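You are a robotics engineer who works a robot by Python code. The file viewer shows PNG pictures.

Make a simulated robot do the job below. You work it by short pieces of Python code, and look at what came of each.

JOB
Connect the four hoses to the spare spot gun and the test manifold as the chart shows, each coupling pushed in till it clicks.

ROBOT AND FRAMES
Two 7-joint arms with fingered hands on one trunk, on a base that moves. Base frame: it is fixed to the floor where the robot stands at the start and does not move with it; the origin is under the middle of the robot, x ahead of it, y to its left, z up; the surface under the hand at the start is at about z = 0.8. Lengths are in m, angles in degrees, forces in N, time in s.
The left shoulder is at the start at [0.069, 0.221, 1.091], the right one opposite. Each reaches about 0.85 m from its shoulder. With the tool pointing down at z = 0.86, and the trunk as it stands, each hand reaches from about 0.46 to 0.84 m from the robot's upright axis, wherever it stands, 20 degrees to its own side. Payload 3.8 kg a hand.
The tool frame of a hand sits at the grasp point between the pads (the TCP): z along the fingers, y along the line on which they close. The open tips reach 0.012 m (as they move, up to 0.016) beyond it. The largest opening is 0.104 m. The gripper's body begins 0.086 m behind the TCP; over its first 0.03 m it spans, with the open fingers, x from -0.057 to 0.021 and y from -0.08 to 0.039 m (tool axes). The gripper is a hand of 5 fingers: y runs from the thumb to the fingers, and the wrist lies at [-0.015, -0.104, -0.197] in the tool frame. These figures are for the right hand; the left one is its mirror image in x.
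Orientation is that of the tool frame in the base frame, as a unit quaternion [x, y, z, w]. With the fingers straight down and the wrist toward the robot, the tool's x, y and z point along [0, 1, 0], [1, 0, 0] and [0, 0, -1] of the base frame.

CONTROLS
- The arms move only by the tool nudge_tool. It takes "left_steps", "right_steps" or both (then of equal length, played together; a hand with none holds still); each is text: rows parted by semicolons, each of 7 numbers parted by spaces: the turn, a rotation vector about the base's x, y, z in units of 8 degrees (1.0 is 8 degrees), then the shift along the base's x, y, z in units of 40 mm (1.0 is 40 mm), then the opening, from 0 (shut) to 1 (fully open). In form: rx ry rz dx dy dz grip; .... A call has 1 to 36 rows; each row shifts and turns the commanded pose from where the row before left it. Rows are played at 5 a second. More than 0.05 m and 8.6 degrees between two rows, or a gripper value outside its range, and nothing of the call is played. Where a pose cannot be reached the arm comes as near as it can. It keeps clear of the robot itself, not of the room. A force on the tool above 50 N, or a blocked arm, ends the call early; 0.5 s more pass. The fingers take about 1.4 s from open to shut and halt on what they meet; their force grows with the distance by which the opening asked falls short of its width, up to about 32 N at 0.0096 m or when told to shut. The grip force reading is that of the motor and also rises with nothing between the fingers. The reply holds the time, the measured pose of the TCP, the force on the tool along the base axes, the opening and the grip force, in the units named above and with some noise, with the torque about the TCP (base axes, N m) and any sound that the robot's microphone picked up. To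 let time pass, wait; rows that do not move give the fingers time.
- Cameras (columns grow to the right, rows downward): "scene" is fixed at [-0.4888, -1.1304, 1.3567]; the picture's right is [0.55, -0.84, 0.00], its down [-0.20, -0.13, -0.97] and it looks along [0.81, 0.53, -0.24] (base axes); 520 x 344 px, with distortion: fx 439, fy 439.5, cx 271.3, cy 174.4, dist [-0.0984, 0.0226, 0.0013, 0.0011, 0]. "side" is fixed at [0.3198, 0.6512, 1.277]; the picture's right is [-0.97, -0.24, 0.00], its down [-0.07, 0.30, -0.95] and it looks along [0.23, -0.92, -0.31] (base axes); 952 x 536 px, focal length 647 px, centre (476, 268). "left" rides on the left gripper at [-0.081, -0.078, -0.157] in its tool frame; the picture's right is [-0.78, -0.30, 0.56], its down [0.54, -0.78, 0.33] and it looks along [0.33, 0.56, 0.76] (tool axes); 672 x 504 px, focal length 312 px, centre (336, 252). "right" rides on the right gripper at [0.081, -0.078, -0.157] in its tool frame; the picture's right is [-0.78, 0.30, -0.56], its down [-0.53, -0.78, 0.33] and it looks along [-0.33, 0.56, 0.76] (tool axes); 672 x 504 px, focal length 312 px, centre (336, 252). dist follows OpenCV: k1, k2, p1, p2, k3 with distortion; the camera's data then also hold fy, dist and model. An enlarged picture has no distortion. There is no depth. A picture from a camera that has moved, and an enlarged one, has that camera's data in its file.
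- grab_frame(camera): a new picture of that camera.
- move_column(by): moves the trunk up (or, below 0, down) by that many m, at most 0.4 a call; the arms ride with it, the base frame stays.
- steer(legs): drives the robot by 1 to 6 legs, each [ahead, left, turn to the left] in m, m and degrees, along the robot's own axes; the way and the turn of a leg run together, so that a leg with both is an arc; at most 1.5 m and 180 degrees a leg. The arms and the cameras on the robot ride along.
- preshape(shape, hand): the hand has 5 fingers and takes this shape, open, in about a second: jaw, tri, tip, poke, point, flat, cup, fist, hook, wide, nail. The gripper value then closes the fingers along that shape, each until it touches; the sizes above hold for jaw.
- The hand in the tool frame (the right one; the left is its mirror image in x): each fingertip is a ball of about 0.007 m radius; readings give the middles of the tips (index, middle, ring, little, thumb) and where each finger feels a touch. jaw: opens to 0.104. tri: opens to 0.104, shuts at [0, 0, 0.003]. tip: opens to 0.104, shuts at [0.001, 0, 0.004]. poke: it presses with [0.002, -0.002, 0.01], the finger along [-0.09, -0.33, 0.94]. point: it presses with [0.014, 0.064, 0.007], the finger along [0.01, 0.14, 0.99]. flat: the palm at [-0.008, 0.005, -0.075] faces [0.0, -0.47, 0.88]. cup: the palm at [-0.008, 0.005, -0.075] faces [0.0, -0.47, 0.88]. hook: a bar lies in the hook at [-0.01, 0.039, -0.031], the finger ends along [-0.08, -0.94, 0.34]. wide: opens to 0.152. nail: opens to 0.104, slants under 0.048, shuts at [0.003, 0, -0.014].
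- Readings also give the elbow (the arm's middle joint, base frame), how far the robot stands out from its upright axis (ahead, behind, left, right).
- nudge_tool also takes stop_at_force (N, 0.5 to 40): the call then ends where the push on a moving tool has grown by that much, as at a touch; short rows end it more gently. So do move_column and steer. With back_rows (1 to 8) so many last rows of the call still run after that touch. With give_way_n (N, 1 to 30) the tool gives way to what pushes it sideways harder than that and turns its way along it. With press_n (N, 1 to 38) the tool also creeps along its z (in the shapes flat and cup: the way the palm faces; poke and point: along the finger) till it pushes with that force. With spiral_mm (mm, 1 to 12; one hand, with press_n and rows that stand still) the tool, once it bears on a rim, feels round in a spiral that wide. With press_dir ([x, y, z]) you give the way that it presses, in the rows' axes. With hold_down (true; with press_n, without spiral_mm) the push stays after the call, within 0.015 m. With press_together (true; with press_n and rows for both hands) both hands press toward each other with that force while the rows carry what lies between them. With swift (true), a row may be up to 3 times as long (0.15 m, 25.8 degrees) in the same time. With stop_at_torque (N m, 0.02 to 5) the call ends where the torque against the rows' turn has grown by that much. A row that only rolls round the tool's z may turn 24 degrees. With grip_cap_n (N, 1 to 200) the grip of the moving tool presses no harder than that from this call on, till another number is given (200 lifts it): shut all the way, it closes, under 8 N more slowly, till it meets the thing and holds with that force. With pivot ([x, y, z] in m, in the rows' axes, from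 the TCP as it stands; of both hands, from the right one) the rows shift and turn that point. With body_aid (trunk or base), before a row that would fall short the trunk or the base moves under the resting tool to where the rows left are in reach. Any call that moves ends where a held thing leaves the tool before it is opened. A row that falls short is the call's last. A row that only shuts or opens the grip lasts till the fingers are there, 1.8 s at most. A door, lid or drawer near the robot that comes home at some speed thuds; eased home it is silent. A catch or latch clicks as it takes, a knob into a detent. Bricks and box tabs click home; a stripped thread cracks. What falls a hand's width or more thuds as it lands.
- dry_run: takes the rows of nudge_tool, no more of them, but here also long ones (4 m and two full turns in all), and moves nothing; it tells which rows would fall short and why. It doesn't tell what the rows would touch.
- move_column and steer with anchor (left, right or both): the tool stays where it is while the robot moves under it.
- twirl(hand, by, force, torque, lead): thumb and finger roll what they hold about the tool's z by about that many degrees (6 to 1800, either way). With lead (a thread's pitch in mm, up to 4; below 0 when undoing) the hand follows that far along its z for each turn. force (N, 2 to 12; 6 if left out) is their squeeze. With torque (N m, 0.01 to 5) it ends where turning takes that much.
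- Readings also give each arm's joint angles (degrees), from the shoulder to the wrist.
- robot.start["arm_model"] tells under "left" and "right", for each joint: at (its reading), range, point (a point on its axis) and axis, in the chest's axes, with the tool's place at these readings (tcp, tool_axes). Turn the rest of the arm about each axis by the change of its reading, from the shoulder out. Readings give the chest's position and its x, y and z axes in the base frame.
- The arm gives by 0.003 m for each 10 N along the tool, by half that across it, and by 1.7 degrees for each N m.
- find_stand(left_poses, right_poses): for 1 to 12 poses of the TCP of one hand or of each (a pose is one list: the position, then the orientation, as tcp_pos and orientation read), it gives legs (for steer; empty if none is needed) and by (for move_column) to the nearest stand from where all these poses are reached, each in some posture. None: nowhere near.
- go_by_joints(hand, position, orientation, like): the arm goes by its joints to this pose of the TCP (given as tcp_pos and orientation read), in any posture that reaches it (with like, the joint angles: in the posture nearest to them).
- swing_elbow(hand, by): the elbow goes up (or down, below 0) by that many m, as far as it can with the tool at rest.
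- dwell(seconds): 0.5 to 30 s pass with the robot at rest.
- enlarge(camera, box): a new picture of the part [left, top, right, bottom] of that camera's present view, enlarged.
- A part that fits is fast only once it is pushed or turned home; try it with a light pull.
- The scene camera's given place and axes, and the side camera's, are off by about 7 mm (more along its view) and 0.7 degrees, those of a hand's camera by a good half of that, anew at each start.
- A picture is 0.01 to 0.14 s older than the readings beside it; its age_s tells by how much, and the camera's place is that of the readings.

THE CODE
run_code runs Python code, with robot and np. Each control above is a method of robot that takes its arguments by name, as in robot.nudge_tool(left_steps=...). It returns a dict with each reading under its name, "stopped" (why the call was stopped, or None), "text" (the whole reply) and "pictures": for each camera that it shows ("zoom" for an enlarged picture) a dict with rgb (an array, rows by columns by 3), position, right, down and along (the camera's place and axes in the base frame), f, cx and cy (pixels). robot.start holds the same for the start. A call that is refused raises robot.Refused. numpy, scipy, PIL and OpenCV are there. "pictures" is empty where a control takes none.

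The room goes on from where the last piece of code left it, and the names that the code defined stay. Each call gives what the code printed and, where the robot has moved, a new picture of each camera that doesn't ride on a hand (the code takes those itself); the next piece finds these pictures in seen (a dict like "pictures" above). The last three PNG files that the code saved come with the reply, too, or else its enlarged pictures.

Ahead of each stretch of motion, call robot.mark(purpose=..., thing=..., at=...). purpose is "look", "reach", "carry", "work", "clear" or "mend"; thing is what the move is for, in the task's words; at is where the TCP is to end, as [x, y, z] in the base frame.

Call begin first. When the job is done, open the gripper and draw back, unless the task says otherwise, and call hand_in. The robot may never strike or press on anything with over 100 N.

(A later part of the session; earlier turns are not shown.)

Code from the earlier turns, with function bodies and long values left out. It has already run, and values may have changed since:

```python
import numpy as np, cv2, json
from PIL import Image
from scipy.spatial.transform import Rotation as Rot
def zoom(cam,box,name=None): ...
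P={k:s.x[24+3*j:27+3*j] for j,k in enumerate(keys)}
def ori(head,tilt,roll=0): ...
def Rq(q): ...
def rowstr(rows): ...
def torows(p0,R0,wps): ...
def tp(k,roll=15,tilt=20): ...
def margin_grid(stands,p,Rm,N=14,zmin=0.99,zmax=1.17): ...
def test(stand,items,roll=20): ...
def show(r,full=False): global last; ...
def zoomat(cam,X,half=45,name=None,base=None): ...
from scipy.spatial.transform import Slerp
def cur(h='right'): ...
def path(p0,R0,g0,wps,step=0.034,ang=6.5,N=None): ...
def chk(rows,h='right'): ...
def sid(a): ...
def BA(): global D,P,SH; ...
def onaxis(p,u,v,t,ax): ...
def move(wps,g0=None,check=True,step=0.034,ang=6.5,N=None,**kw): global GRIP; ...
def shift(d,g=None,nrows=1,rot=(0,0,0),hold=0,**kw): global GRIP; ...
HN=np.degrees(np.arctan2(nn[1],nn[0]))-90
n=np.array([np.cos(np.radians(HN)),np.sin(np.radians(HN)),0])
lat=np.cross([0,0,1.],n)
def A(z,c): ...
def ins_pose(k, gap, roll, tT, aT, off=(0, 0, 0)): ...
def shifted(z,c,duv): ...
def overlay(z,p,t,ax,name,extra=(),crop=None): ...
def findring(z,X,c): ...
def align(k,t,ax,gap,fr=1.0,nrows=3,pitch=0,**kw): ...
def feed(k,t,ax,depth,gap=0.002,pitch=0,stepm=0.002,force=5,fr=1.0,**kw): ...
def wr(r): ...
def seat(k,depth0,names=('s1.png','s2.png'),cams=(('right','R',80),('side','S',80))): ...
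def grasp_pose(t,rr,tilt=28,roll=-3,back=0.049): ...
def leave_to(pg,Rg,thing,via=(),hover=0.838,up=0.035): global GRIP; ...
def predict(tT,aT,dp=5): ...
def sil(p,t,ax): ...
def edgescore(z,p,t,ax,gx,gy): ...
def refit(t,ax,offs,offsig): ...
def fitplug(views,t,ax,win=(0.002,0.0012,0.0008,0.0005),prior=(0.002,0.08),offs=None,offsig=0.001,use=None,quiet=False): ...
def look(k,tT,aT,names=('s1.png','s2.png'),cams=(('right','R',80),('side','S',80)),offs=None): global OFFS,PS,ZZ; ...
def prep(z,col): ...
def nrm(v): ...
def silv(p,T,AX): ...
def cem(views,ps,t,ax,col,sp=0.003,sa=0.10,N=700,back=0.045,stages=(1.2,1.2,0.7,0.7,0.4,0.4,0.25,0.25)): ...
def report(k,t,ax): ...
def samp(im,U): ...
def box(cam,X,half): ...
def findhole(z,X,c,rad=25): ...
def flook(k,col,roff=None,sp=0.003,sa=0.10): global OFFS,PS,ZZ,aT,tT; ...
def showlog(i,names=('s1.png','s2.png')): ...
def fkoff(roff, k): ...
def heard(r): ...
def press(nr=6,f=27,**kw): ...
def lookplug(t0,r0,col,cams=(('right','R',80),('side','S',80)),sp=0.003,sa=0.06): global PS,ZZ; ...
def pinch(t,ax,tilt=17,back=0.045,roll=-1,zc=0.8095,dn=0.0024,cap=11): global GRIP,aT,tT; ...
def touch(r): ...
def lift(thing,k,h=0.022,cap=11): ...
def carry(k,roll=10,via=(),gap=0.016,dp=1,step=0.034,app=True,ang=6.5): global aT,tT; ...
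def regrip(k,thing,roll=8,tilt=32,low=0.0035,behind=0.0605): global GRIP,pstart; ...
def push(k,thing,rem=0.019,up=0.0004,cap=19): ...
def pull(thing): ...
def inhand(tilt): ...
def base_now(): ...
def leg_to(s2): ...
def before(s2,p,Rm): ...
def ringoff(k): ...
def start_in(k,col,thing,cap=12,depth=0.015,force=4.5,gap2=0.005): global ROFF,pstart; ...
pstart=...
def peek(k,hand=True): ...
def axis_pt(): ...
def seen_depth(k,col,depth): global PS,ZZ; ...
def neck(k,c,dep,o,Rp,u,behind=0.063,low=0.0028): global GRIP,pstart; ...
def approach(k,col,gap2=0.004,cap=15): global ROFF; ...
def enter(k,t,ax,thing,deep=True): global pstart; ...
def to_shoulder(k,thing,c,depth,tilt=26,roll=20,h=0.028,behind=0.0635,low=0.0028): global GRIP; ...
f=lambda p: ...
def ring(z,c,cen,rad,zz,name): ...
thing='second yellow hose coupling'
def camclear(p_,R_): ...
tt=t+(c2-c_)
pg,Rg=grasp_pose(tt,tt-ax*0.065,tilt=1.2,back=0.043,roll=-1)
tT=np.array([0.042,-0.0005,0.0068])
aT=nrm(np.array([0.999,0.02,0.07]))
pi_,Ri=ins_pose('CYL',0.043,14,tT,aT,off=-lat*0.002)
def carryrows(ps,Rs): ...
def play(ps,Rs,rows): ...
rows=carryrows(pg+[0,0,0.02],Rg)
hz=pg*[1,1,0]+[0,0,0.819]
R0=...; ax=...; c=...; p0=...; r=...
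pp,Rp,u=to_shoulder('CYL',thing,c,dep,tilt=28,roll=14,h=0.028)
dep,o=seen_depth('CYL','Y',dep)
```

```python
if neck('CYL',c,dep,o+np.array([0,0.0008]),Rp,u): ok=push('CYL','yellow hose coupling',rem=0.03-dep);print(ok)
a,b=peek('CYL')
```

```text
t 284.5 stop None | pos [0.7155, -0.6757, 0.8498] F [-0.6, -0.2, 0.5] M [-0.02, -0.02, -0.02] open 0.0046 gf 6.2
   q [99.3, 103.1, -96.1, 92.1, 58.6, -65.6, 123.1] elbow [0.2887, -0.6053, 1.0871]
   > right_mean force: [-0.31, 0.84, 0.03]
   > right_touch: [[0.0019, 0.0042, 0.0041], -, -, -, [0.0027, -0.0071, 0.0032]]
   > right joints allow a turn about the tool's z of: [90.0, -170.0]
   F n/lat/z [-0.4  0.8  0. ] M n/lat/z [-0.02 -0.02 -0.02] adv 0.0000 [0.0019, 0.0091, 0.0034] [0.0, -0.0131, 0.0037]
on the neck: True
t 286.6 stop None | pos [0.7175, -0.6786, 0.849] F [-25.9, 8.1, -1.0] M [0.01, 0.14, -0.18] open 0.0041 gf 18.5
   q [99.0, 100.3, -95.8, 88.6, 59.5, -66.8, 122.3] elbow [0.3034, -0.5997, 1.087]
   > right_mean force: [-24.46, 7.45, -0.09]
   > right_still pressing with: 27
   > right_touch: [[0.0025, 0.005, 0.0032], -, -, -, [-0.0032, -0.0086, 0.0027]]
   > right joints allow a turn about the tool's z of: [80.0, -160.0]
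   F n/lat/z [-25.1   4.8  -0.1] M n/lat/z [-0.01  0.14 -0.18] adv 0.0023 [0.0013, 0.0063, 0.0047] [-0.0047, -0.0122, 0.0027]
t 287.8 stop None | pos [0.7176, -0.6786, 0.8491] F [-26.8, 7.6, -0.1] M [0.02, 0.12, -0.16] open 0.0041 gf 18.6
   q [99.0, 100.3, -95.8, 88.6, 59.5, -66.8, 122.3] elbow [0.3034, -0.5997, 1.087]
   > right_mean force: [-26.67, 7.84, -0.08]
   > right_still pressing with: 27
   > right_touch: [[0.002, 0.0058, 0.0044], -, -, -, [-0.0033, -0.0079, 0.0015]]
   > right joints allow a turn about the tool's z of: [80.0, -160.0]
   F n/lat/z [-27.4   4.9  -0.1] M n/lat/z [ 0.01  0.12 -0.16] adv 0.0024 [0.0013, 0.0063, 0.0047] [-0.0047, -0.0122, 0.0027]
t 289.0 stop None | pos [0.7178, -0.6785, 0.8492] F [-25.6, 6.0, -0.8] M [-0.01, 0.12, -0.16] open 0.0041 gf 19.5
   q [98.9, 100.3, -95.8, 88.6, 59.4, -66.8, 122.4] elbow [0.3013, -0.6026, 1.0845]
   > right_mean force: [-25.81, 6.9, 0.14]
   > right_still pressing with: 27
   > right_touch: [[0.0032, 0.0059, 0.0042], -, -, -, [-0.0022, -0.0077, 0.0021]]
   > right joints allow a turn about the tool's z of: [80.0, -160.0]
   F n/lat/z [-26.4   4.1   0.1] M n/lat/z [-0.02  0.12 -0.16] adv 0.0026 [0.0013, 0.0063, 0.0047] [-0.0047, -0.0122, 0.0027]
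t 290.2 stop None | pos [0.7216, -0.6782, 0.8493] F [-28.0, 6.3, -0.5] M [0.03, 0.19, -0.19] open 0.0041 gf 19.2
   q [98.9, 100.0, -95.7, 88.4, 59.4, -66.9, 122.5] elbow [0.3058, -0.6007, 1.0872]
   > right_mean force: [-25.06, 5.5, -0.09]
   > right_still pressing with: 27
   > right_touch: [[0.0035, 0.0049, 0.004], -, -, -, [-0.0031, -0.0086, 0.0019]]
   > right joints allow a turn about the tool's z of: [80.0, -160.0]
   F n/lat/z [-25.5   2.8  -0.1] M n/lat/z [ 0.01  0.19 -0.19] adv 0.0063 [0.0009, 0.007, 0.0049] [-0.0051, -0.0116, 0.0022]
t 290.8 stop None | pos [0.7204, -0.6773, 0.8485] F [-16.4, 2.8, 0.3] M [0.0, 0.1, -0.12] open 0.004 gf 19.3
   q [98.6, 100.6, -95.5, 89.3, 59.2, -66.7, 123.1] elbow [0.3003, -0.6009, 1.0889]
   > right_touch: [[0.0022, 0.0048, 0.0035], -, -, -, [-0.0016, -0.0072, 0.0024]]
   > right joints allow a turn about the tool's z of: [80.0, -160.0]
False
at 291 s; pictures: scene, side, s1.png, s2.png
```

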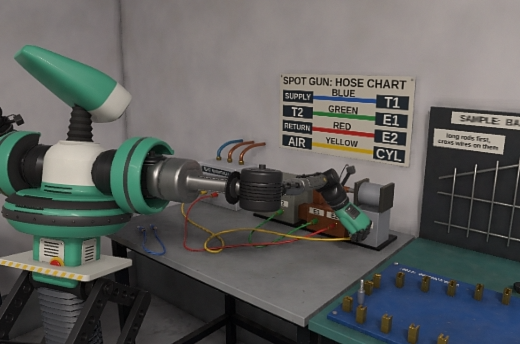

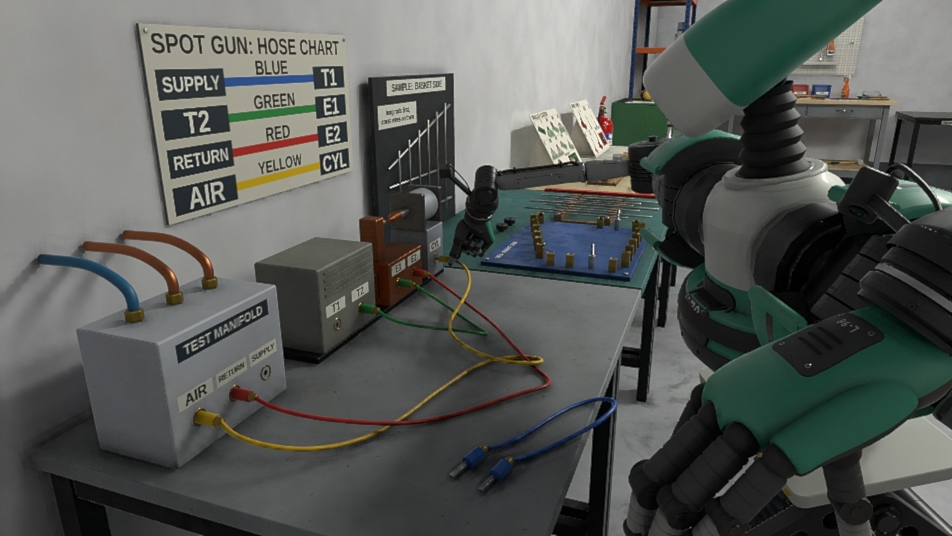

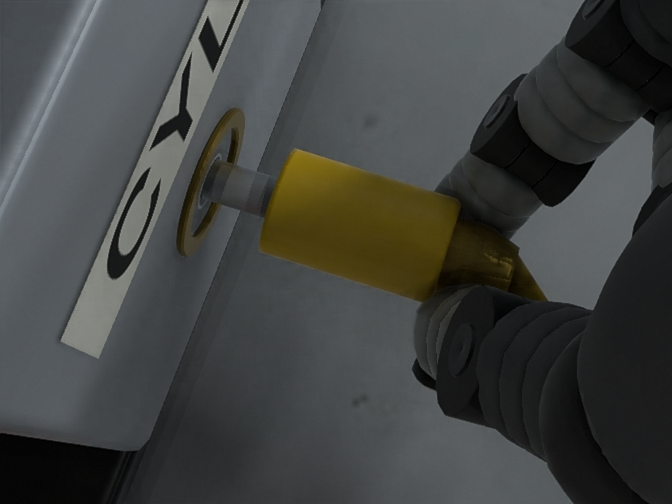

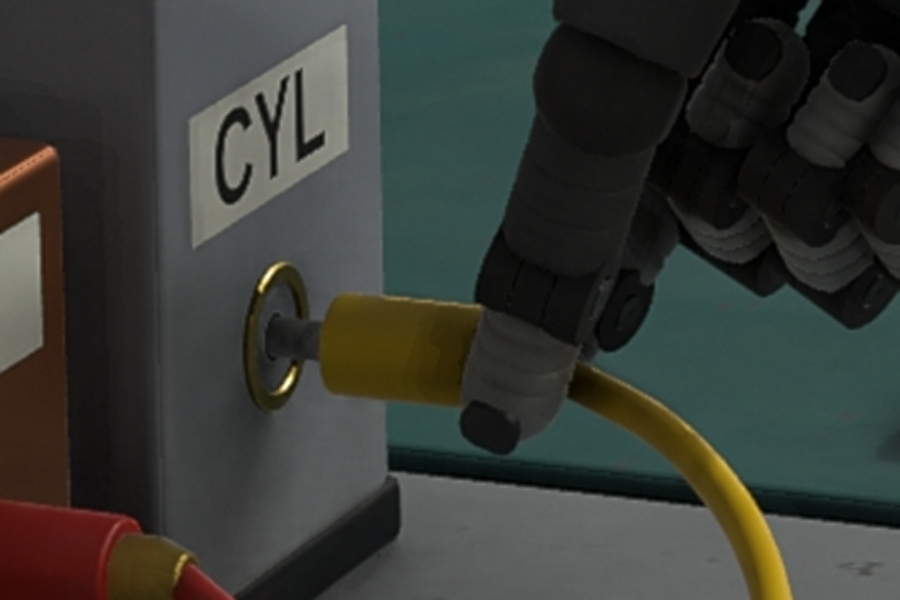

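```python
robot.mark(purpose='work',thing='push yellow hose coupling home in CYL',at=list(map(float,cur()[0]+n*0.013)))
r=robot.nudge_tool(right_steps=rowstr([[0,0,0]+list((n*0.004+lat*0.001)/0.04)+[0]]+[[0]*7]*7),press_n=29,press_dir=list(map(float,n)),hold_down=True);show(r);wr(r)
if not heard(r) and not r['stopped'] and touch(r)[0] is not None and (cur()[0]-pstart)@n<0.024:
    F=np.array(r['right_mean force']);corr=lat*np.clip(F@lat,-4,4)*0.0002
    r=robot.nudge_tool(right_steps=rowstr([[0,0,0]+list(corr/0.04)+[0]]+[[0]*7]*5),press_n=31,press_dir=list(map(float,n)),hold_down=True);show(r);wr(r)
if heard(r): pull('yellow hose coupling in CYL')
a,b=peek('CYL')
```

```text
t 292.9 stop None | pos [0.7275, -0.6774, 0.8494] F [-14.2, 1.8, 0.2] M [0.04, 0.09, -0.15] open 0.0041 gf 19.3
   q [98.5, 99.3, -95.3, 87.8, 59.4, -66.5, 122.9] elbow [0.3103, -0.6002, 1.0829]
   > right_mean force: [-24.83, 4.88, 0.07]
   > right_still pressing with: 29
   > right_touch: [[0.0024, 0.0045, 0.0037], -, -, -, [-0.0003, -0.006, 0.0015]]
   > right joints allow a turn about the tool's z of: [80.0, -160.0]
   F n/lat/z [-25.2   2.2   0.1] M n/lat/z [ 0.03  0.09 -0.15] adv 0.0121 [0.0009, 0.007, 0.0049] [-0.0036, -0.0112, 0.0021]
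t 294.5 stop None | pos [0.7317, -0.6786, 0.849] F [-29.7, 5.2, -0.1] M [0.0, 0.18, -0.24] open 0.0041 gf 18.7
   q [98.2, 97.6, -95.2, 85.6, 59.9, -66.8, 122.2] elbow [0.3177, -0.5983, 1.0854]
   > right_mean force: [-24.74, 4.73, -0.01]
   > right_still pressing with: 31
   > right_touch: [[0.0038, 0.0048, 0.004], -, -, -, [-0.0033, -0.007, 0.0006]]
   > right joints allow a turn about the tool's z of: [70.0, -150.0]
   > heard: snap
   F n/lat/z [-25.1   2.   -0. ] M n/lat/z [-0.02  0.18 -0.24] adv 0.0164 [0.0009, 0.007, 0.0049] [-0.004, -0.0101, 0.0018]
t 295.9 stop None | pos [0.7287, -0.6743, 0.8494] F [7.7, -3.0, 0.2] M [0.01, 0.04, -0.01] open 0.0041 gf 19.0
   q [97.7, 100.4, -94.7, 89.5, 59.1, -65.5, 123.3] elbow [0.3012, -0.6041, 1.0898]
   > right_mean force: [-5.3, 0.44, -0.37]
   > right_touch: [[0.0022, 0.0062, 0.0031], -, -, -, [0.0009, -0.0044, 0.0008]]
   > right joints allow a turn about the tool's z of: [90.0, -160.0]
   F n/lat/z [-5.3 -0.1 -0.4] M n/lat/z [ 0.01  0.04 -0.01] adv 0.0130 [0.0025, 0.0069, 0.0046] [-0.0007, -0.0093, 0.0018]
at 296 s; pictures: scene, side, s1.png, s2.png
```

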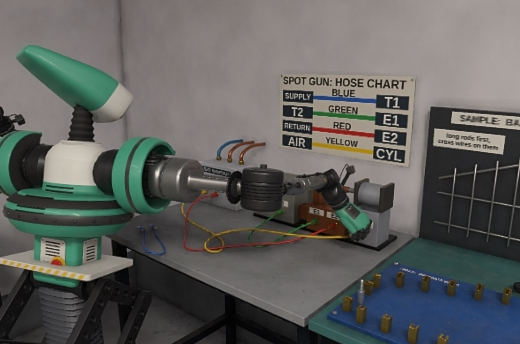

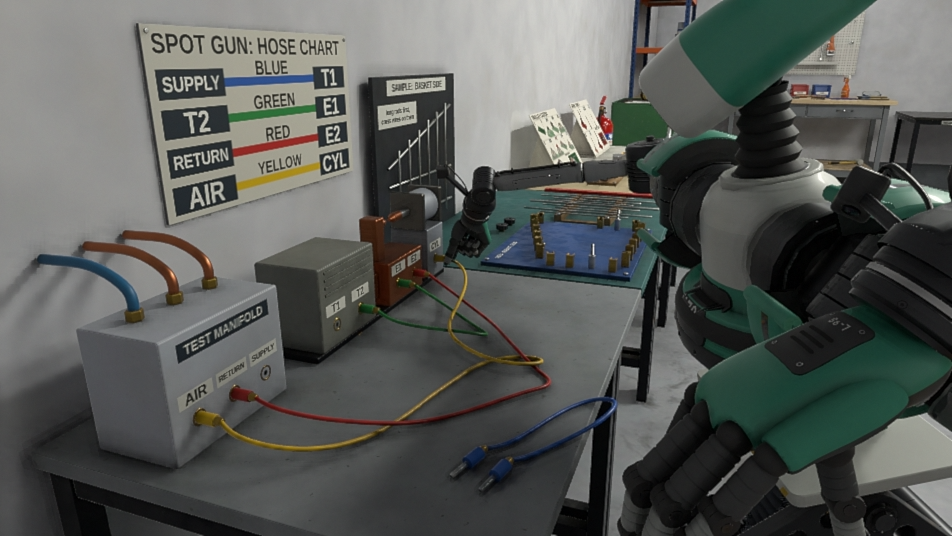

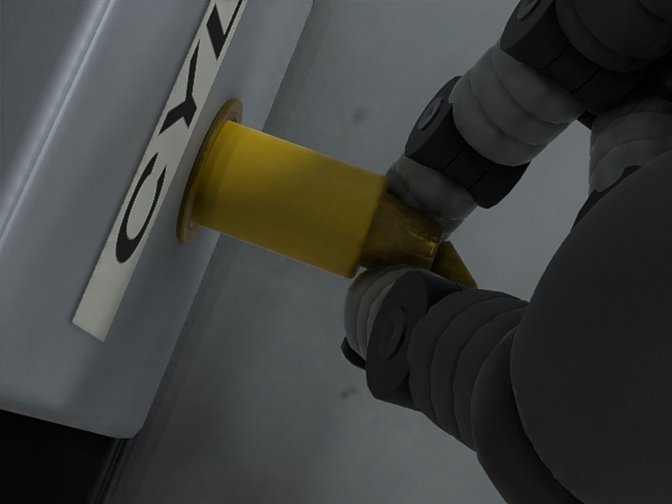

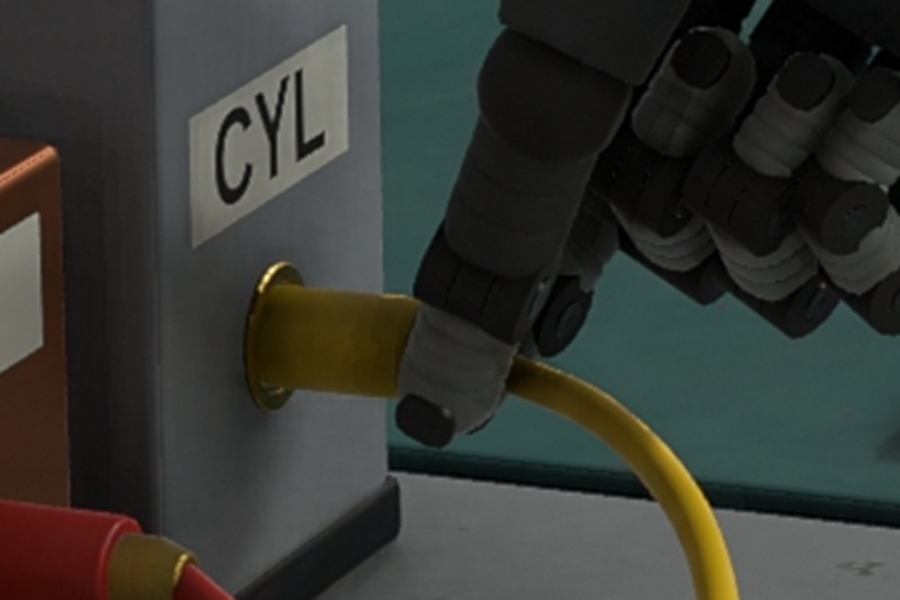

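```python
Zs=zoom('side',[430,425,560,505],'s1.png')
Zc=zoom('scene',[125,215,185,265],'s2.png')
B1t,B1r=np.array([0.5195,0.0276,0.805]),np.array([0.4908,-0.0307,0.811]);B2t,B2r=np.array([0.4801,0.0453,0.805]),np.array([0.4545,-0.0147,0.811])
for tt_,rr_ in ((B1t,B1r),(B2t,B2r)):
    t_,a_=lookplug(tt_,rr_,'B',cams=(('side','S',80),('scene','C',43)));print(t_,a_)
    if tt_ is B1t: B1=(t_,a_);Image.open('s1.png').save('s3.png')
    else: B2=(t_,a_)
Image.open('s3.png').save('s3.png')
```

```text
fit: n 91 inl 86 tip [0.5199 0.0295 0.8057] head 64.6 pitch -4.6 off mm [-1.0776  1.4314]
[0.5199 0.0295 0.8057] [ 0.4269  0.9008 -0.08  ]
fit: n 80 inl 73 tip [0.4867 0.0366 0.7924] head 59.3 pitch -16.2 off mm [ 1.0729 -0.3959]
[0.4867 0.0366 0.7924] [ 0.4897  0.8258 -0.2797]
at 296 s; pictures: s1.png, s2.png, s3.png
```

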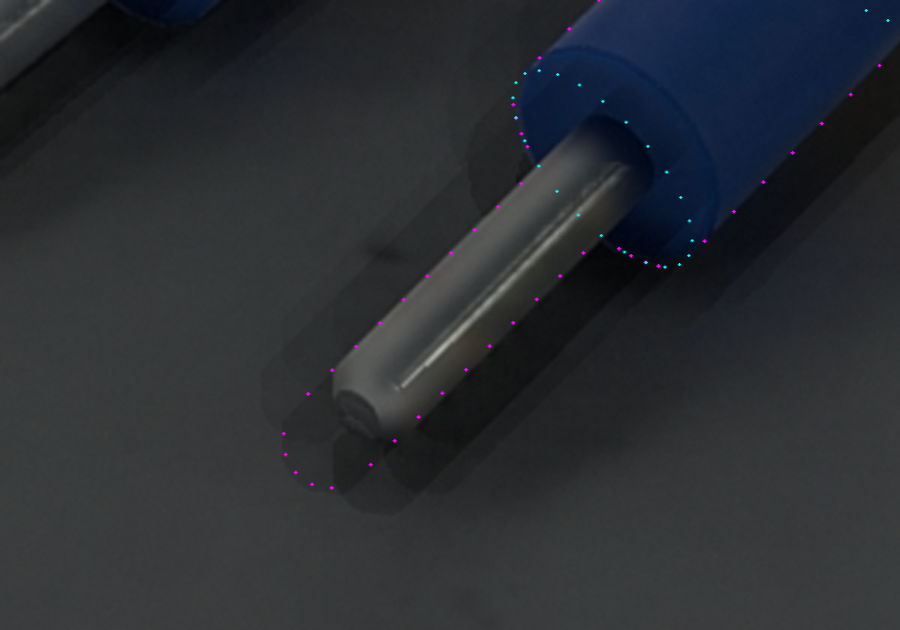

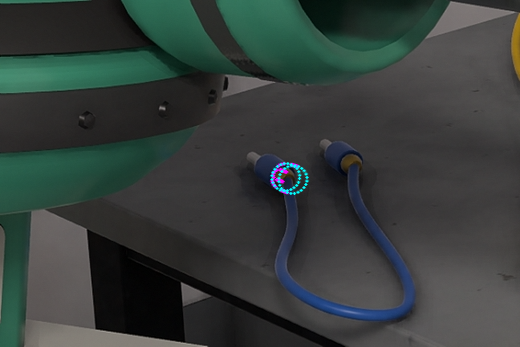

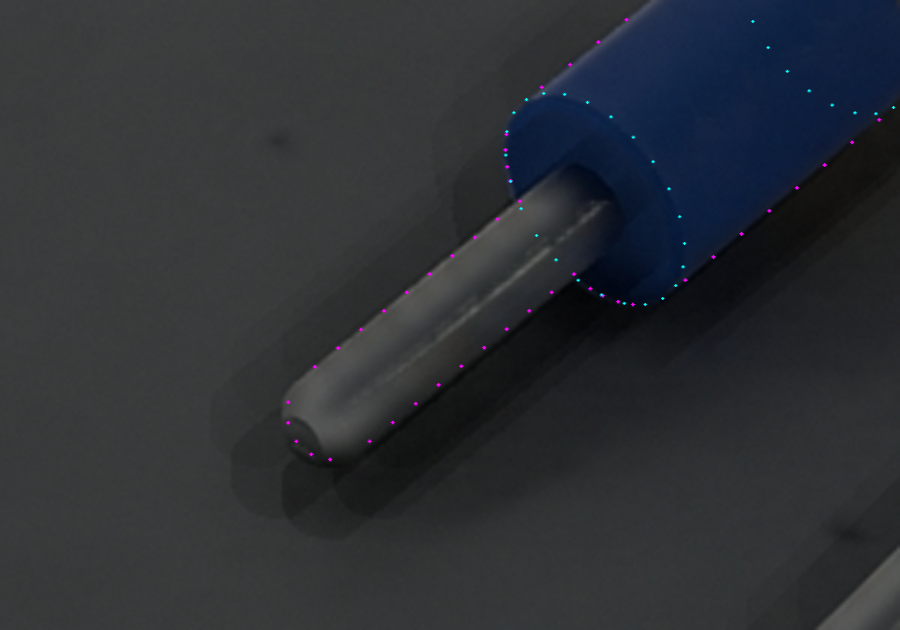

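```python
pg,Rg=grasp_pose(B1[0],B1[0]-B1[1]*0.065,tilt=0,back=0.043,roll=-1);print(pg)
tT=np.array([0.0435,-0.001,0.0065]);aT=nrm(np.array([0.999,0.0,0.06]))
stands=[(x,y,h) for x in (0.03,0.06,0.09,0.115) for y in (0.0,-0.04,-0.08,-0.12) for h in (10,18,26)]
cols={'B1':(pg,Rg),'T1in14':ins_pose('T1',-0.022,14,tT,aT),'T1in22':ins_pose('T1',-0.022,22,tT,aT),'T1push':(P['T1']-n*0.028,ori(HN,26,15)),'SUin':ins_pose('SUPPLY',-0.022,22,tT,aT),'SUpush':(P['SUPPLY']-n*0.028,ori(HN,24,15)),
 'B2a':(np.array([0.47,0.0,0.813]),ori(100,0,-1)),'B2b':(np.array([0.50,-0.02,0.813]),ori(135,0,-1)),'B2c':(np.array([0.56,-0.04,0.813]),ori(100,0,-1))}
M={k:margin_grid(stands,*v,zmin=0.95,zmax=1.25) for k,v in cols.items()}
print(list(cols))
for i,s_ in enumerate(stands): print(s_,[int(M[k][i]) for k in cols])
```

```text
[ 0.5024 -0.0097  0.8129]
['B1', 'T1in14', 'T1in22', 'T1push', 'SUin', 'SUpush', 'B2a', 'B2b', 'B2c']
(0.03, 0.0, 10) [22, -1, -1, 29, -1, 28, 10, 15, 22]
(0.03, 0.0, 18) [16, 26, 29, 27, -1, 21, 3, 9, 15]
(0.03, 0.0, 26) [9, 26, 29, 26, 26, 17, -1, 3, 9]
(0.03, -0.04, 10) [27, -1, -1, 26, -1, -1, 15, 18, 26]
(0.03, -0.04, 18) [22, 27, 30, 24, -1, 21, 9, 12, 19]
(0.03, -0.04, 26) [15, 24, 28, 23, 26, 16, 2, 5, 12]
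(0.03, -0.08, 10) [26, -1, -1, 24, -1, -1, 21, 22, 31]
(0.03, -0.08, 18) [25, 25, 29, 22, -1, 23, 14, 15, 23]
(0.03, -0.08, 26) [21, 25, 27, 20, -1, 16, 8, 9, 16]
(0.03, -0.12, 10) [26, -1, -1, 22, -1, -1, 28, 27, 36]
(0.03, -0.12, 18) [25, 24, 28, 20, -1, -1, 21, 20, 29]
(0.03, -0.12, 26) [22, 24, 28, 17, -1, 17, 15, 13, 21]
(0.06, 0.0, 10) [18, 27, 30, 25, -1, 21, 5, 9, 16]
(0.06, 0.0, 18) [11, 25, 28, 24, 27, 16, -1, 3, 10]
(0.06, 0.0, 26) [5, 24, 27, 24, 26, 14, -1, -1, 3]
(0.06, -0.04, 10) [24, 26, 29, 22, -1, 21, 11, 13, 20]
(0.06, -0.04, 18) [17, 26, 29, 21, 26, 15, 4, 6, 13]
(0.06, -0.04, 26) [11, 23, 26, 20, 26, 12, -1, 0, 7]
(0.06, -0.08, 10) [27, 25, 28, 20, -1, 22, 17, 17, 25]
(0.06, -0.08, 18) [24, 24, 29, 18, -1, 15, 11, 10, 18]
(0.06, -0.08, 26) [18, 24, 27, 17, 26, 12, 4, 4, 11]
(0.06, -0.12, 10) [25, 24, 29, 18, -1, -1, 24, 22, 31]
(0.06, -0.12, 18) [26, 23, 28, 15, -1, 17, 18, 15, 24]
(0.06, -0.12, 26) [23, 23, 27, 14, 24, 12, 11, 9, 17]
(0.09, 0.0, 10) [13, 27, 30, 23, 27, 15, -1, 4, 11]
(0.09, 0.0, 18) [7, 25, 27, 22, 28, 12, -1, -1, 4]
(0.09, 0.0, 26) [1, 21, 25, 22, 26, 9, -1, -1, -1]
(0.09, -0.04, 10) [20, 25, 29, 20, 24, 14, -1, 7, 15]
(0.09, -0.04, 18) [14, 25, 28, 18, 27, 11, -1, 1, 8]
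(0.09, -0.04, 26) [7, 22, 25, 17, 26, 8, -1, -1, 2]
(0.09, -0.08, 10) [25, 24, 28, 17, -1, 15, -1, 12, 20]
(0.09, -0.08, 18) [21, 23, 28, 14, 25, 11, -1, 5, 13]
(0.09, -0.08, 26) [14, 22, 26, 14, 26, 7, -1, -1, 6]
(0.09, -0.12, 10) [24, 25, 28, 15, -1, 17, 20, 17, 26]
(0.09, -0.12, 18) [23, 23, 27, 11, 25, 11, 14, 11, 19]
(0.09, -0.12, 26) [19, 21, 26, 10, 25, 7, -1, 4, 12]
(0.115, 0.0, 10) [-1, 26, 29, 20, 27, 11, -1, -1, 6]
(0.115, 0.0, 18) [-1, 24, 26, 19, 27, 9, -1, -1, 0]
(0.115, 0.0, 26) [-1, 20, 23, 18, 25, 7, -1, -1, -1]
(0.115, -0.04, 10) [17, 25, 29, 17, 27, 11, -1, 3, 11]
(0.115, -0.04, 18) [11, 23, 27, 16, 27, 8, -1, -1, 4]
(0.115, -0.04, 26) [-1, 21, 23, 16, 22, 4, -1, -1, -1]
(0.115, -0.08, 10) [23, 24, 28, 14, 26, 11, -1, 8, 16]
(0.115, -0.08, 18) [18, 22, 27, 13, 26, 7, -1, 2, 9]
(0.115, -0.08, 26) [12, 20, 25, 12, 21, 3, -1, -1, 3]
(0.115, -0.12, 10) [22, 25, 27, 11, 8, 12, -1, 13, 22]
(0.115, -0.12, 18) [20, 22, 26, 9, 26, 7, -1, 7, 15]
(0.115, -0.12, 26) [15, 20, 25, 9, 21, 2, -1, 1, 9]
at 296 s; pictures: none, as the robot has not moved
```

```python
robot.mark(purpose='clear',thing='yellow hose coupling in CYL',at=[0.675,-0.655,0.90])
r=robot.nudge_tool(right_steps=rowstr([[0]*6+[0.2]]));GRIP=0.2;show(r)
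p0,R0=cur();sl=Slerp([0,1],Rot.from_matrix([R0,Rg]))
r=move([(p0-n*0.008-u*0.02,R0,0.22),(np.array([0.68,-0.645,0.91]),sl(0.1).as_matrix(),0.3)],step=0.02)
r=robot.preshape(shape='tri',hand='right');GRIP=1;show(r)
thing='first blue hose coupling'
robot.mark(purpose='reach',thing=thing,at=list(map(float,pg)))
r=move([(np.array([0.61,-0.36,0.92]),sl(0.45).as_matrix(),0.5),(np.array([0.53,-0.09,0.885]),sl(0.9).as_matrix(),0.24),(np.array([pg[0],pg[1],0.841]),Rg,0.24)],step=0.04)
t,ax=lookplug(B1[0],B1[0]-B1[1]*0.065,'B');print(t,ax)
```

```text
t 298.8 stop None | pos [0.7293, -0.6725, 0.8496] F [0.1, -0.5, 0.6] M [0.02, 0.02, 0.02] open 0.0227 gf 0.1
   q [97.6, 99.9, -94.6, 89.1, 59.2, -65.7, 123.3] elbow [0.304, -0.6014, 1.0879]
   > right_mean force: [-0.23, -0.29, -0.6]
   > right joints allow a turn about the tool's z of: [90.0, -160.0]
6 rows: every row is in reach
t 300.4 stop None | pos [0.6749, -0.6474, 0.9108] F [0.2, -0.5, 0.5] M [0.0, 0.02, 0.0] open 0.0309 gf 0.0
   q [98.6, 111.8, -86.2, 105.9, 59.6, -74.6, 115.4] elbow [0.2439, -0.6076, 1.0975]
   > right joints allow a turn about the tool's z of: [90.0, -60.0]
t 301.3 stop None | pos [0.6752, -0.6475, 0.9107] F [-0.1, -0.5, 0.3] M [0.02, -0.01, 0.01] open 0.1001 gf 0.1
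   q [98.6, 111.8, -86.2, 105.9, 59.7, -74.4, 115.2] elbow [0.2489, -0.6069, 1.0964]
18 rows: every row is in reach
t 305.4 stop None | pos [0.5024, -0.009, 0.8421] F [0.4, -0.3, 0.1] M [0.0, 0.01, 0.04] open 0.0234 gf 0.1
   q [118.2, 9.4, -110.5, 116.8, 76.1, -99.3, 147.4] elbow [0.5232, -0.2548, 1.1594]
   > right joints allow a turn about the tool's z of: [30.0, -100.0]
fit: n 95 inl 94 tip [0.5202 0.0266 0.8039] head 65.5 pitch -3.6 off mm [-0.0811 -0.1394]
[0.5202 0.0266 0.8039] [ 0.4142  0.908  -0.0629]
at 305 s; pictures: scene, side, s1.png, s2.png
```

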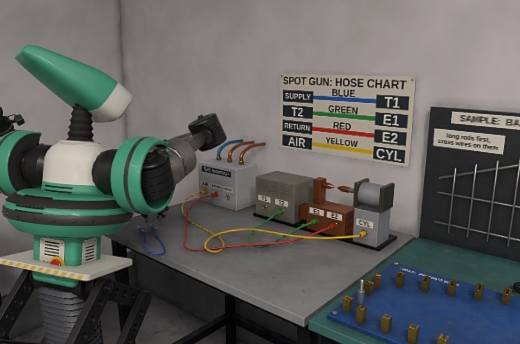

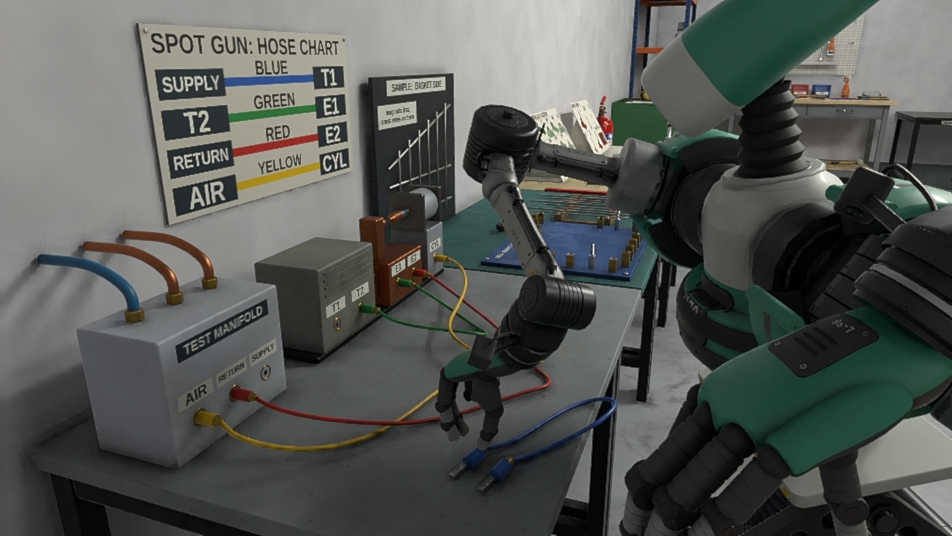

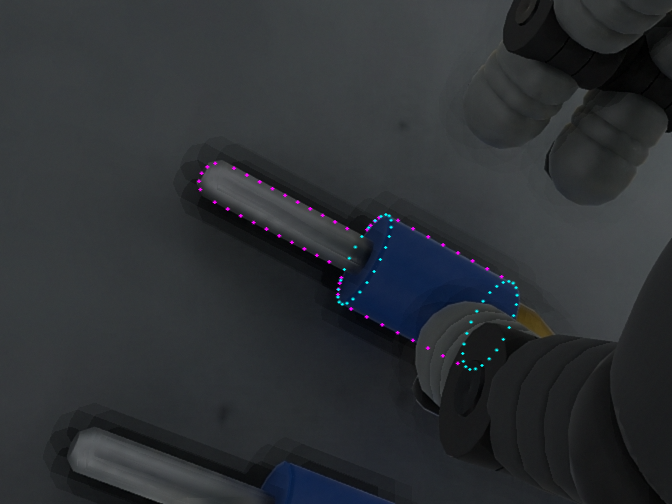

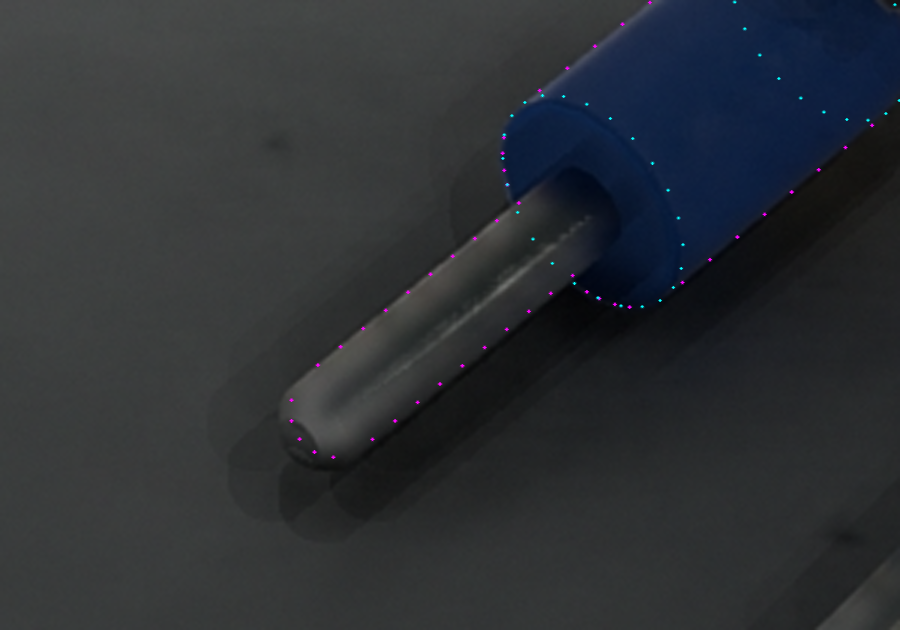

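```python
robot.mark(purpose='reach',thing=thing,at=list(map(float,pg)))
r=pinch(t,ax,tilt=1.0,back=0.043,cap=16,dn=0.002,roll=-1,zc=0.81)
res=None;dep=None
if r is not None:
    print(tT,aT,touch(r));tc=touch(r)
    tT=np.array([0.044,-0.0003,0.0065]);aT=nrm(np.array([0.999,0.01,0.055]))
    if tc[1] is not None and lift(thing,'T1',cap=22,h=0.024):
        r=carry('T1',roll=16,dp=0,gap=0.043,app=False,via=[(0.56,-0.05,0.895,0.25),(0.65,-0.17,0.90,0.72)],ang=6,step=0.032)
        res=approach('T1','B',cap=22)
        if res is not None:
            t,ax,sc=res;print(tT,aT)
            if abs(ax[2])<0.06 and abs(ax@lat)<0.07 and np.linalg.norm(t-P['T1']+n*0.004)<0.005:
                dep=enter('T1',t,ax,thing);c=axis_pt();print(c)
        a,b=peek('T1',hand=False);Image.open('s2.png').save('s3.png');showlog(-1)
        if res is not None: showlog(-2,names=('s1.png','x.png'));showlog(-1,names=('x.png','s2.png'));Image.open('s1.png').save('s1.png');Image.open('s3.png').save('s3.png')
```

```text
grasp [ 0.5025 -0.0109  0.8138]
t 308.1 stop stopped in row 10 (right hand): the force on the tool changed by as much as was asked; the commanded pose now lies on the row's line, as far along as the tool got | pos [0.5026, -0.0112, 0.8124] F [0.8, 0.4, 2.8] M [0.04, 0.04, 0.02] open 0.0227 gf 0.0
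   q [115.3, 9.5, -113.7, 118.0, 70.8, -96.7, 149.8] elbow [0.5251, -0.2562, 1.1466]
   > right_touch: [-, -, -, -, [0.0041, -0.0229, 0.0118]]
   > right joints allow a turn about the tool's z of: [30.0, -110.0]
   > stopped in row 10 (right hand): the force on the tool changed by as much as was asked; the commanded pose now lies on the row's line, as far along as the tool got
t 309.5 stop None | pos [0.4997, -0.0112, 0.8131] F [-1.4, 1.2, 5.9] M [0.1, 0.13, -0.01] open 0.0069 gf 16.1
   q [115.3, 9.7, -113.7, 118.2, 70.7, -96.6, 149.9] elbow [0.5262, -0.2542, 1.146]
   > right_mean force: [-1.72, 1.33, 6.39]
   > right_touch: [[0.0088, 0.0048, 0.0048], [-0.0099, 0.0061, 0.0026], -, -, [0.0013, -0.0128, 0.0056]]
   > right joints allow a turn about the tool's z of: [30.0, -110.0]
[0.01, 0.0091, 0.0047] [0.0, -0.0153, 0.0035]
tip heights [np.float64(0.8087933827067617), np.float64(0.8094041532903893)]
[0.0443 0.0016 0.007 ] [0.9959 0.0022 0.0903] [[0.0088, 0.0048, 0.0048], [-0.0099, 0.0061, 0.0026], None, None, [0.0013, -0.0128, 0.0056]]
t 310.6 stop None | pos [0.5013, -0.0105, 0.8341] F [0.0, 0.2, -0.2] M [0.02, -0.01, -0.04] open 0.0052 gf 22.1
   q [117.1, 10.9, -111.1, 119.1, 73.0, -98.5, 148.4] elbow [0.5245, -0.2631, 1.1542]
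   > right_touch: [[0.0086, 0.0051, 0.0058], [-0.0089, 0.006, 0.0039], -, -, [0.0, -0.0101, 0.0028]]
   > right joints allow a turn about the tool's z of: [30.0, -110.0]
[0.01, 0.0091, 0.0047] [0.0, -0.0153, 0.0035]
contact below tip centres by 0.2 mm
15 rows: every row is in reach
t 314.5 stop None | pos [0.7219, -0.2643, 0.8547] F [0.5, 0.0, -0.6] M [-0.01, -0.02, 0.01] open 0.006 gf 21.6
   q [114.7, 52.3, -110.4, 93.2, 85.2, -96.7, 152.4] elbow [0.492, -0.4659, 1.1266]
   > right_touch: [[0.0075, 0.0052, 0.0043], [-0.0088, 0.0058, 0.0039], -, -, [0.0012, -0.0103, 0.0031]]
   > right joints allow a turn about the tool's z of: [30.0, -120.0]
[0.0083, 0.0087, 0.0033] [0.0, -0.0153, 0.0035]
  ring len px 172.8 (model 174.5) wid 18.3 (11.4)
  roff [ 7.963  -3.9416] score 31.6 T1: gap 42.0 left 3.0 up -1.5 mm; yaw 3.7 pitch -2.6
shift [37.1708 -4.1091 -0.6018] rot [-0.2836 -2.6162 -3.6916]
t 316.0 stop None | pos [0.759, -0.2696, 0.8531] F [1.1, -0.1, -0.5] M [0.0, -0.01, 0.02] open 0.006 gf 22.0
   q [113.1, 48.6, -109.7, 84.8, 83.6, -95.4, 151.9] elbow [0.5008, -0.4472, 1.1206]
   > right_mean force: [-0.31, 0.14, -0.33]
   > right_touch: [[0.0077, 0.0048, 0.0036], [-0.0086, 0.0061, 0.0043], -, -, [0.0011, -0.0095, 0.0036]]
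   > right joints allow a turn about the tool's z of: [40.0, -120.0]
  roff [ 7.963  -3.9416] score 23.6 T1: gap 4.7 left -1.2 up -0.4 mm; yaw 0.4 pitch -0.2
[ 0.0429 -0.0034  0.0098] [ 0.9924 -0.0429  0.1151]
shift [2.7661 1.1047 0.3078] rot [-0.0173 -0.1598 -0.3071]
t 318.4 stop stopped in row 9 (right hand): the force on the tool changed by as much as was asked; the commanded pose now lies on the row's line, as far along as the tool got | pos [0.7752, -0.2695, 0.8532] F [-1.6, -0.6, -1.4] M [-0.01, -0.01, 0.0] open 0.0061 gf 22.0
   q [114.3, 46.3, -111.7, 80.4, 85.0, -93.9, 150.2] elbow [0.5071, -0.4383, 1.1245]
   > right_touch: [[0.008, 0.0059, 0.0043], [-0.0094, 0.0064, 0.0038], -, -, [0.0007, -0.0101, 0.0028]]
   > right joints allow a turn about the tool's z of: [40.0, -120.0]
   > stopped in row 9 (right hand): the force on the tool changed by as much as was asked; the commanded pose now lies on the row's line, as far along as the tool got
   F n/lat/z [-1.5 -0.8 -1.4] M n/lat/z [-0.01 -0.01  0.  ] adv 0.0161 [0.0081, 0.0103, 0.0038] [0.0013, -0.0146, 0.0027]
expected depth 11.4 mm
t 319.6 stop None | pos [0.7827, -0.2703, 0.8529] F [-8.1, -1.4, -0.4] M [-0.02, 0.03, -0.01] open 0.006 gf 22.1
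   q [113.7, 45.1, -111.4, 77.4, 85.2, -93.7, 148.4] elbow [0.5081, -0.4325, 1.1244]
   > right_touch: [[0.0081, 0.0058, 0.0036], [-0.0091, 0.0058, 0.0037], -, -, [0.0001, -0.0096, 0.0027]]
   > right joints allow a turn about the tool's z of: [50.0, -120.0]
   F n/lat/z [-7.9 -2.3 -0.4] M n/lat/z [-0.02  0.03 -0.01] adv 0.0236 [0.0081, 0.0103, 0.0038] [0.0, -0.0152, 0.003]
depth about 17.8
[ 0.7834 -0.2677  0.8504]
at 320 s; pictures: scene, side, s2.png, s1.png, s3.png
```

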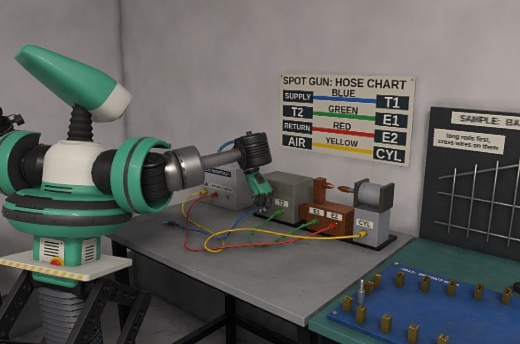

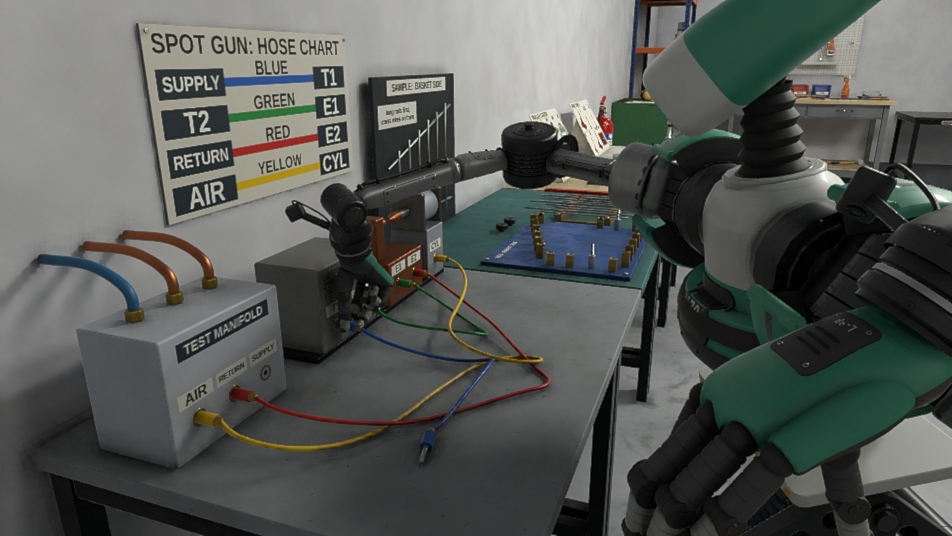

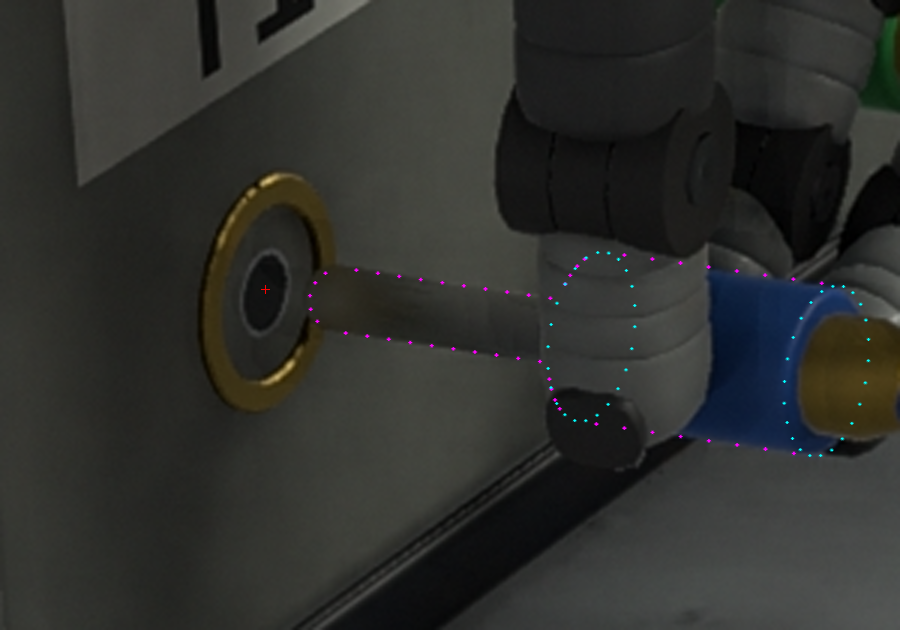

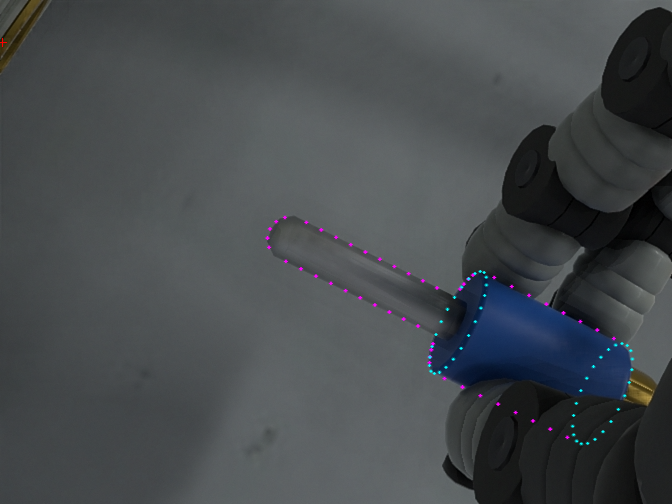

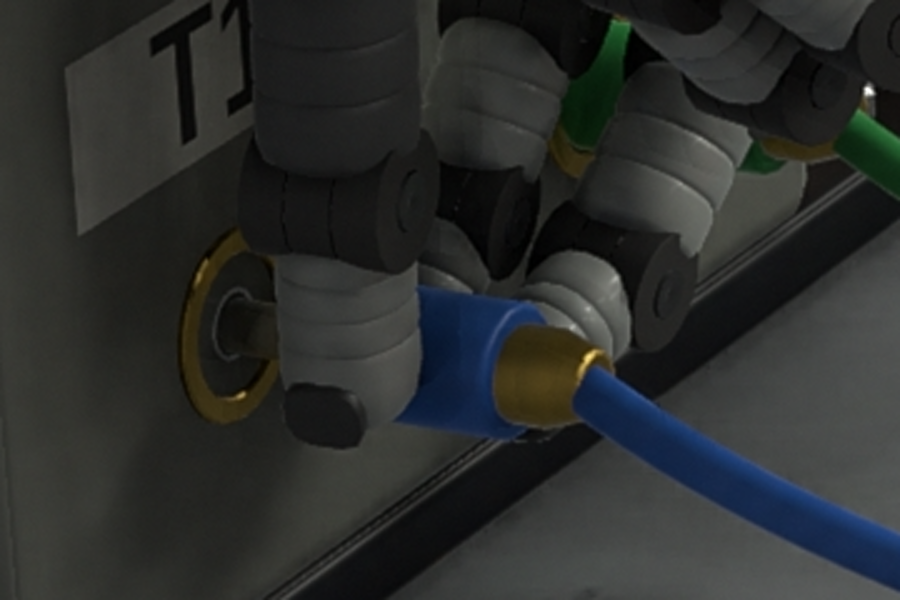

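```python
pp,Rp,u=to_shoulder('T1',thing,c,dep,tilt=24,roll=18,h=0.046)
dep,o=seen_depth('T1','B',dep);showlog(-1);print(dep,o,c,(c-P['T1'])@lat)
Zs2=zoom('side',[380,300,580,412],'s3.png')
```

```text
9 rows: every row is in reach
t 322.4 stop None | pos [0.7826, -0.2702, 0.8525] F [-0.7, -0.2, 0.9] M [0.02, -0.02, -0.01] open 0.0216 gf 0.1
   q [113.7, 45.3, -111.3, 77.8, 85.0, -93.8, 148.6] elbow [0.5111, -0.4344, 1.1231]
   > right_mean force: [-0.86, 0.02, -0.24]
   > right joints allow a turn about the tool's z of: [50.0, -120.0]
t 324.4 stop None | pos [0.7632, -0.2762, 0.8937] F [-0.2, -0.3, 0.2] M [0.01, 0.05, 0.01] open 0.0232 gf 0.2
   q [119.3, 56.7, -111.2, 101.4, 71.6, -92.6, 167.4] elbow [0.4805, -0.4849, 1.1331]
   > right joints allow a turn about the tool's z of: [10.0, -130.0]
t 325.3 stop None | pos [0.7631, -0.2761, 0.8938] F [0.0, 0.2, -0.6] M [-0.04, 0.04, -0.02] open 0.0929 gf 0.0
   q [119.3, 56.7, -111.2, 101.4, 71.6, -92.7, 167.4] elbow [0.4805, -0.4849, 1.1331]
t 327.4 stop None | pos [0.7632, -0.2761, 0.8938] F [-0.2, -1.0, -0.9] M [0.0, -0.02, -0.04] open 0.0187 gf 0.0
   q [119.3, 56.7, -111.2, 101.4, 71.6, -92.6, 167.4] elbow [0.4805, -0.4849, 1.1331]
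   > right_mean force: [0.01, 0.04, -0.05]
   > right joints allow a turn about the tool's z of: [10.0, -130.0]
  ring len px 127.9 (model 128.7) wid 20.5 (17.5)
T1: gap -17.9 left 0.0 up -0.2 mm; yaw -0.4 pitch 0.8
  score 33.1 fk offset [ 0.108  -1.8678]
0.01792226444655479 [ 0.0001 -0.0019] [ 0.7834 -0.2677  0.8504] -0.0006569770459231147
at 327 s; pictures: scene, side, s1.png, s2.png, s3.png
```

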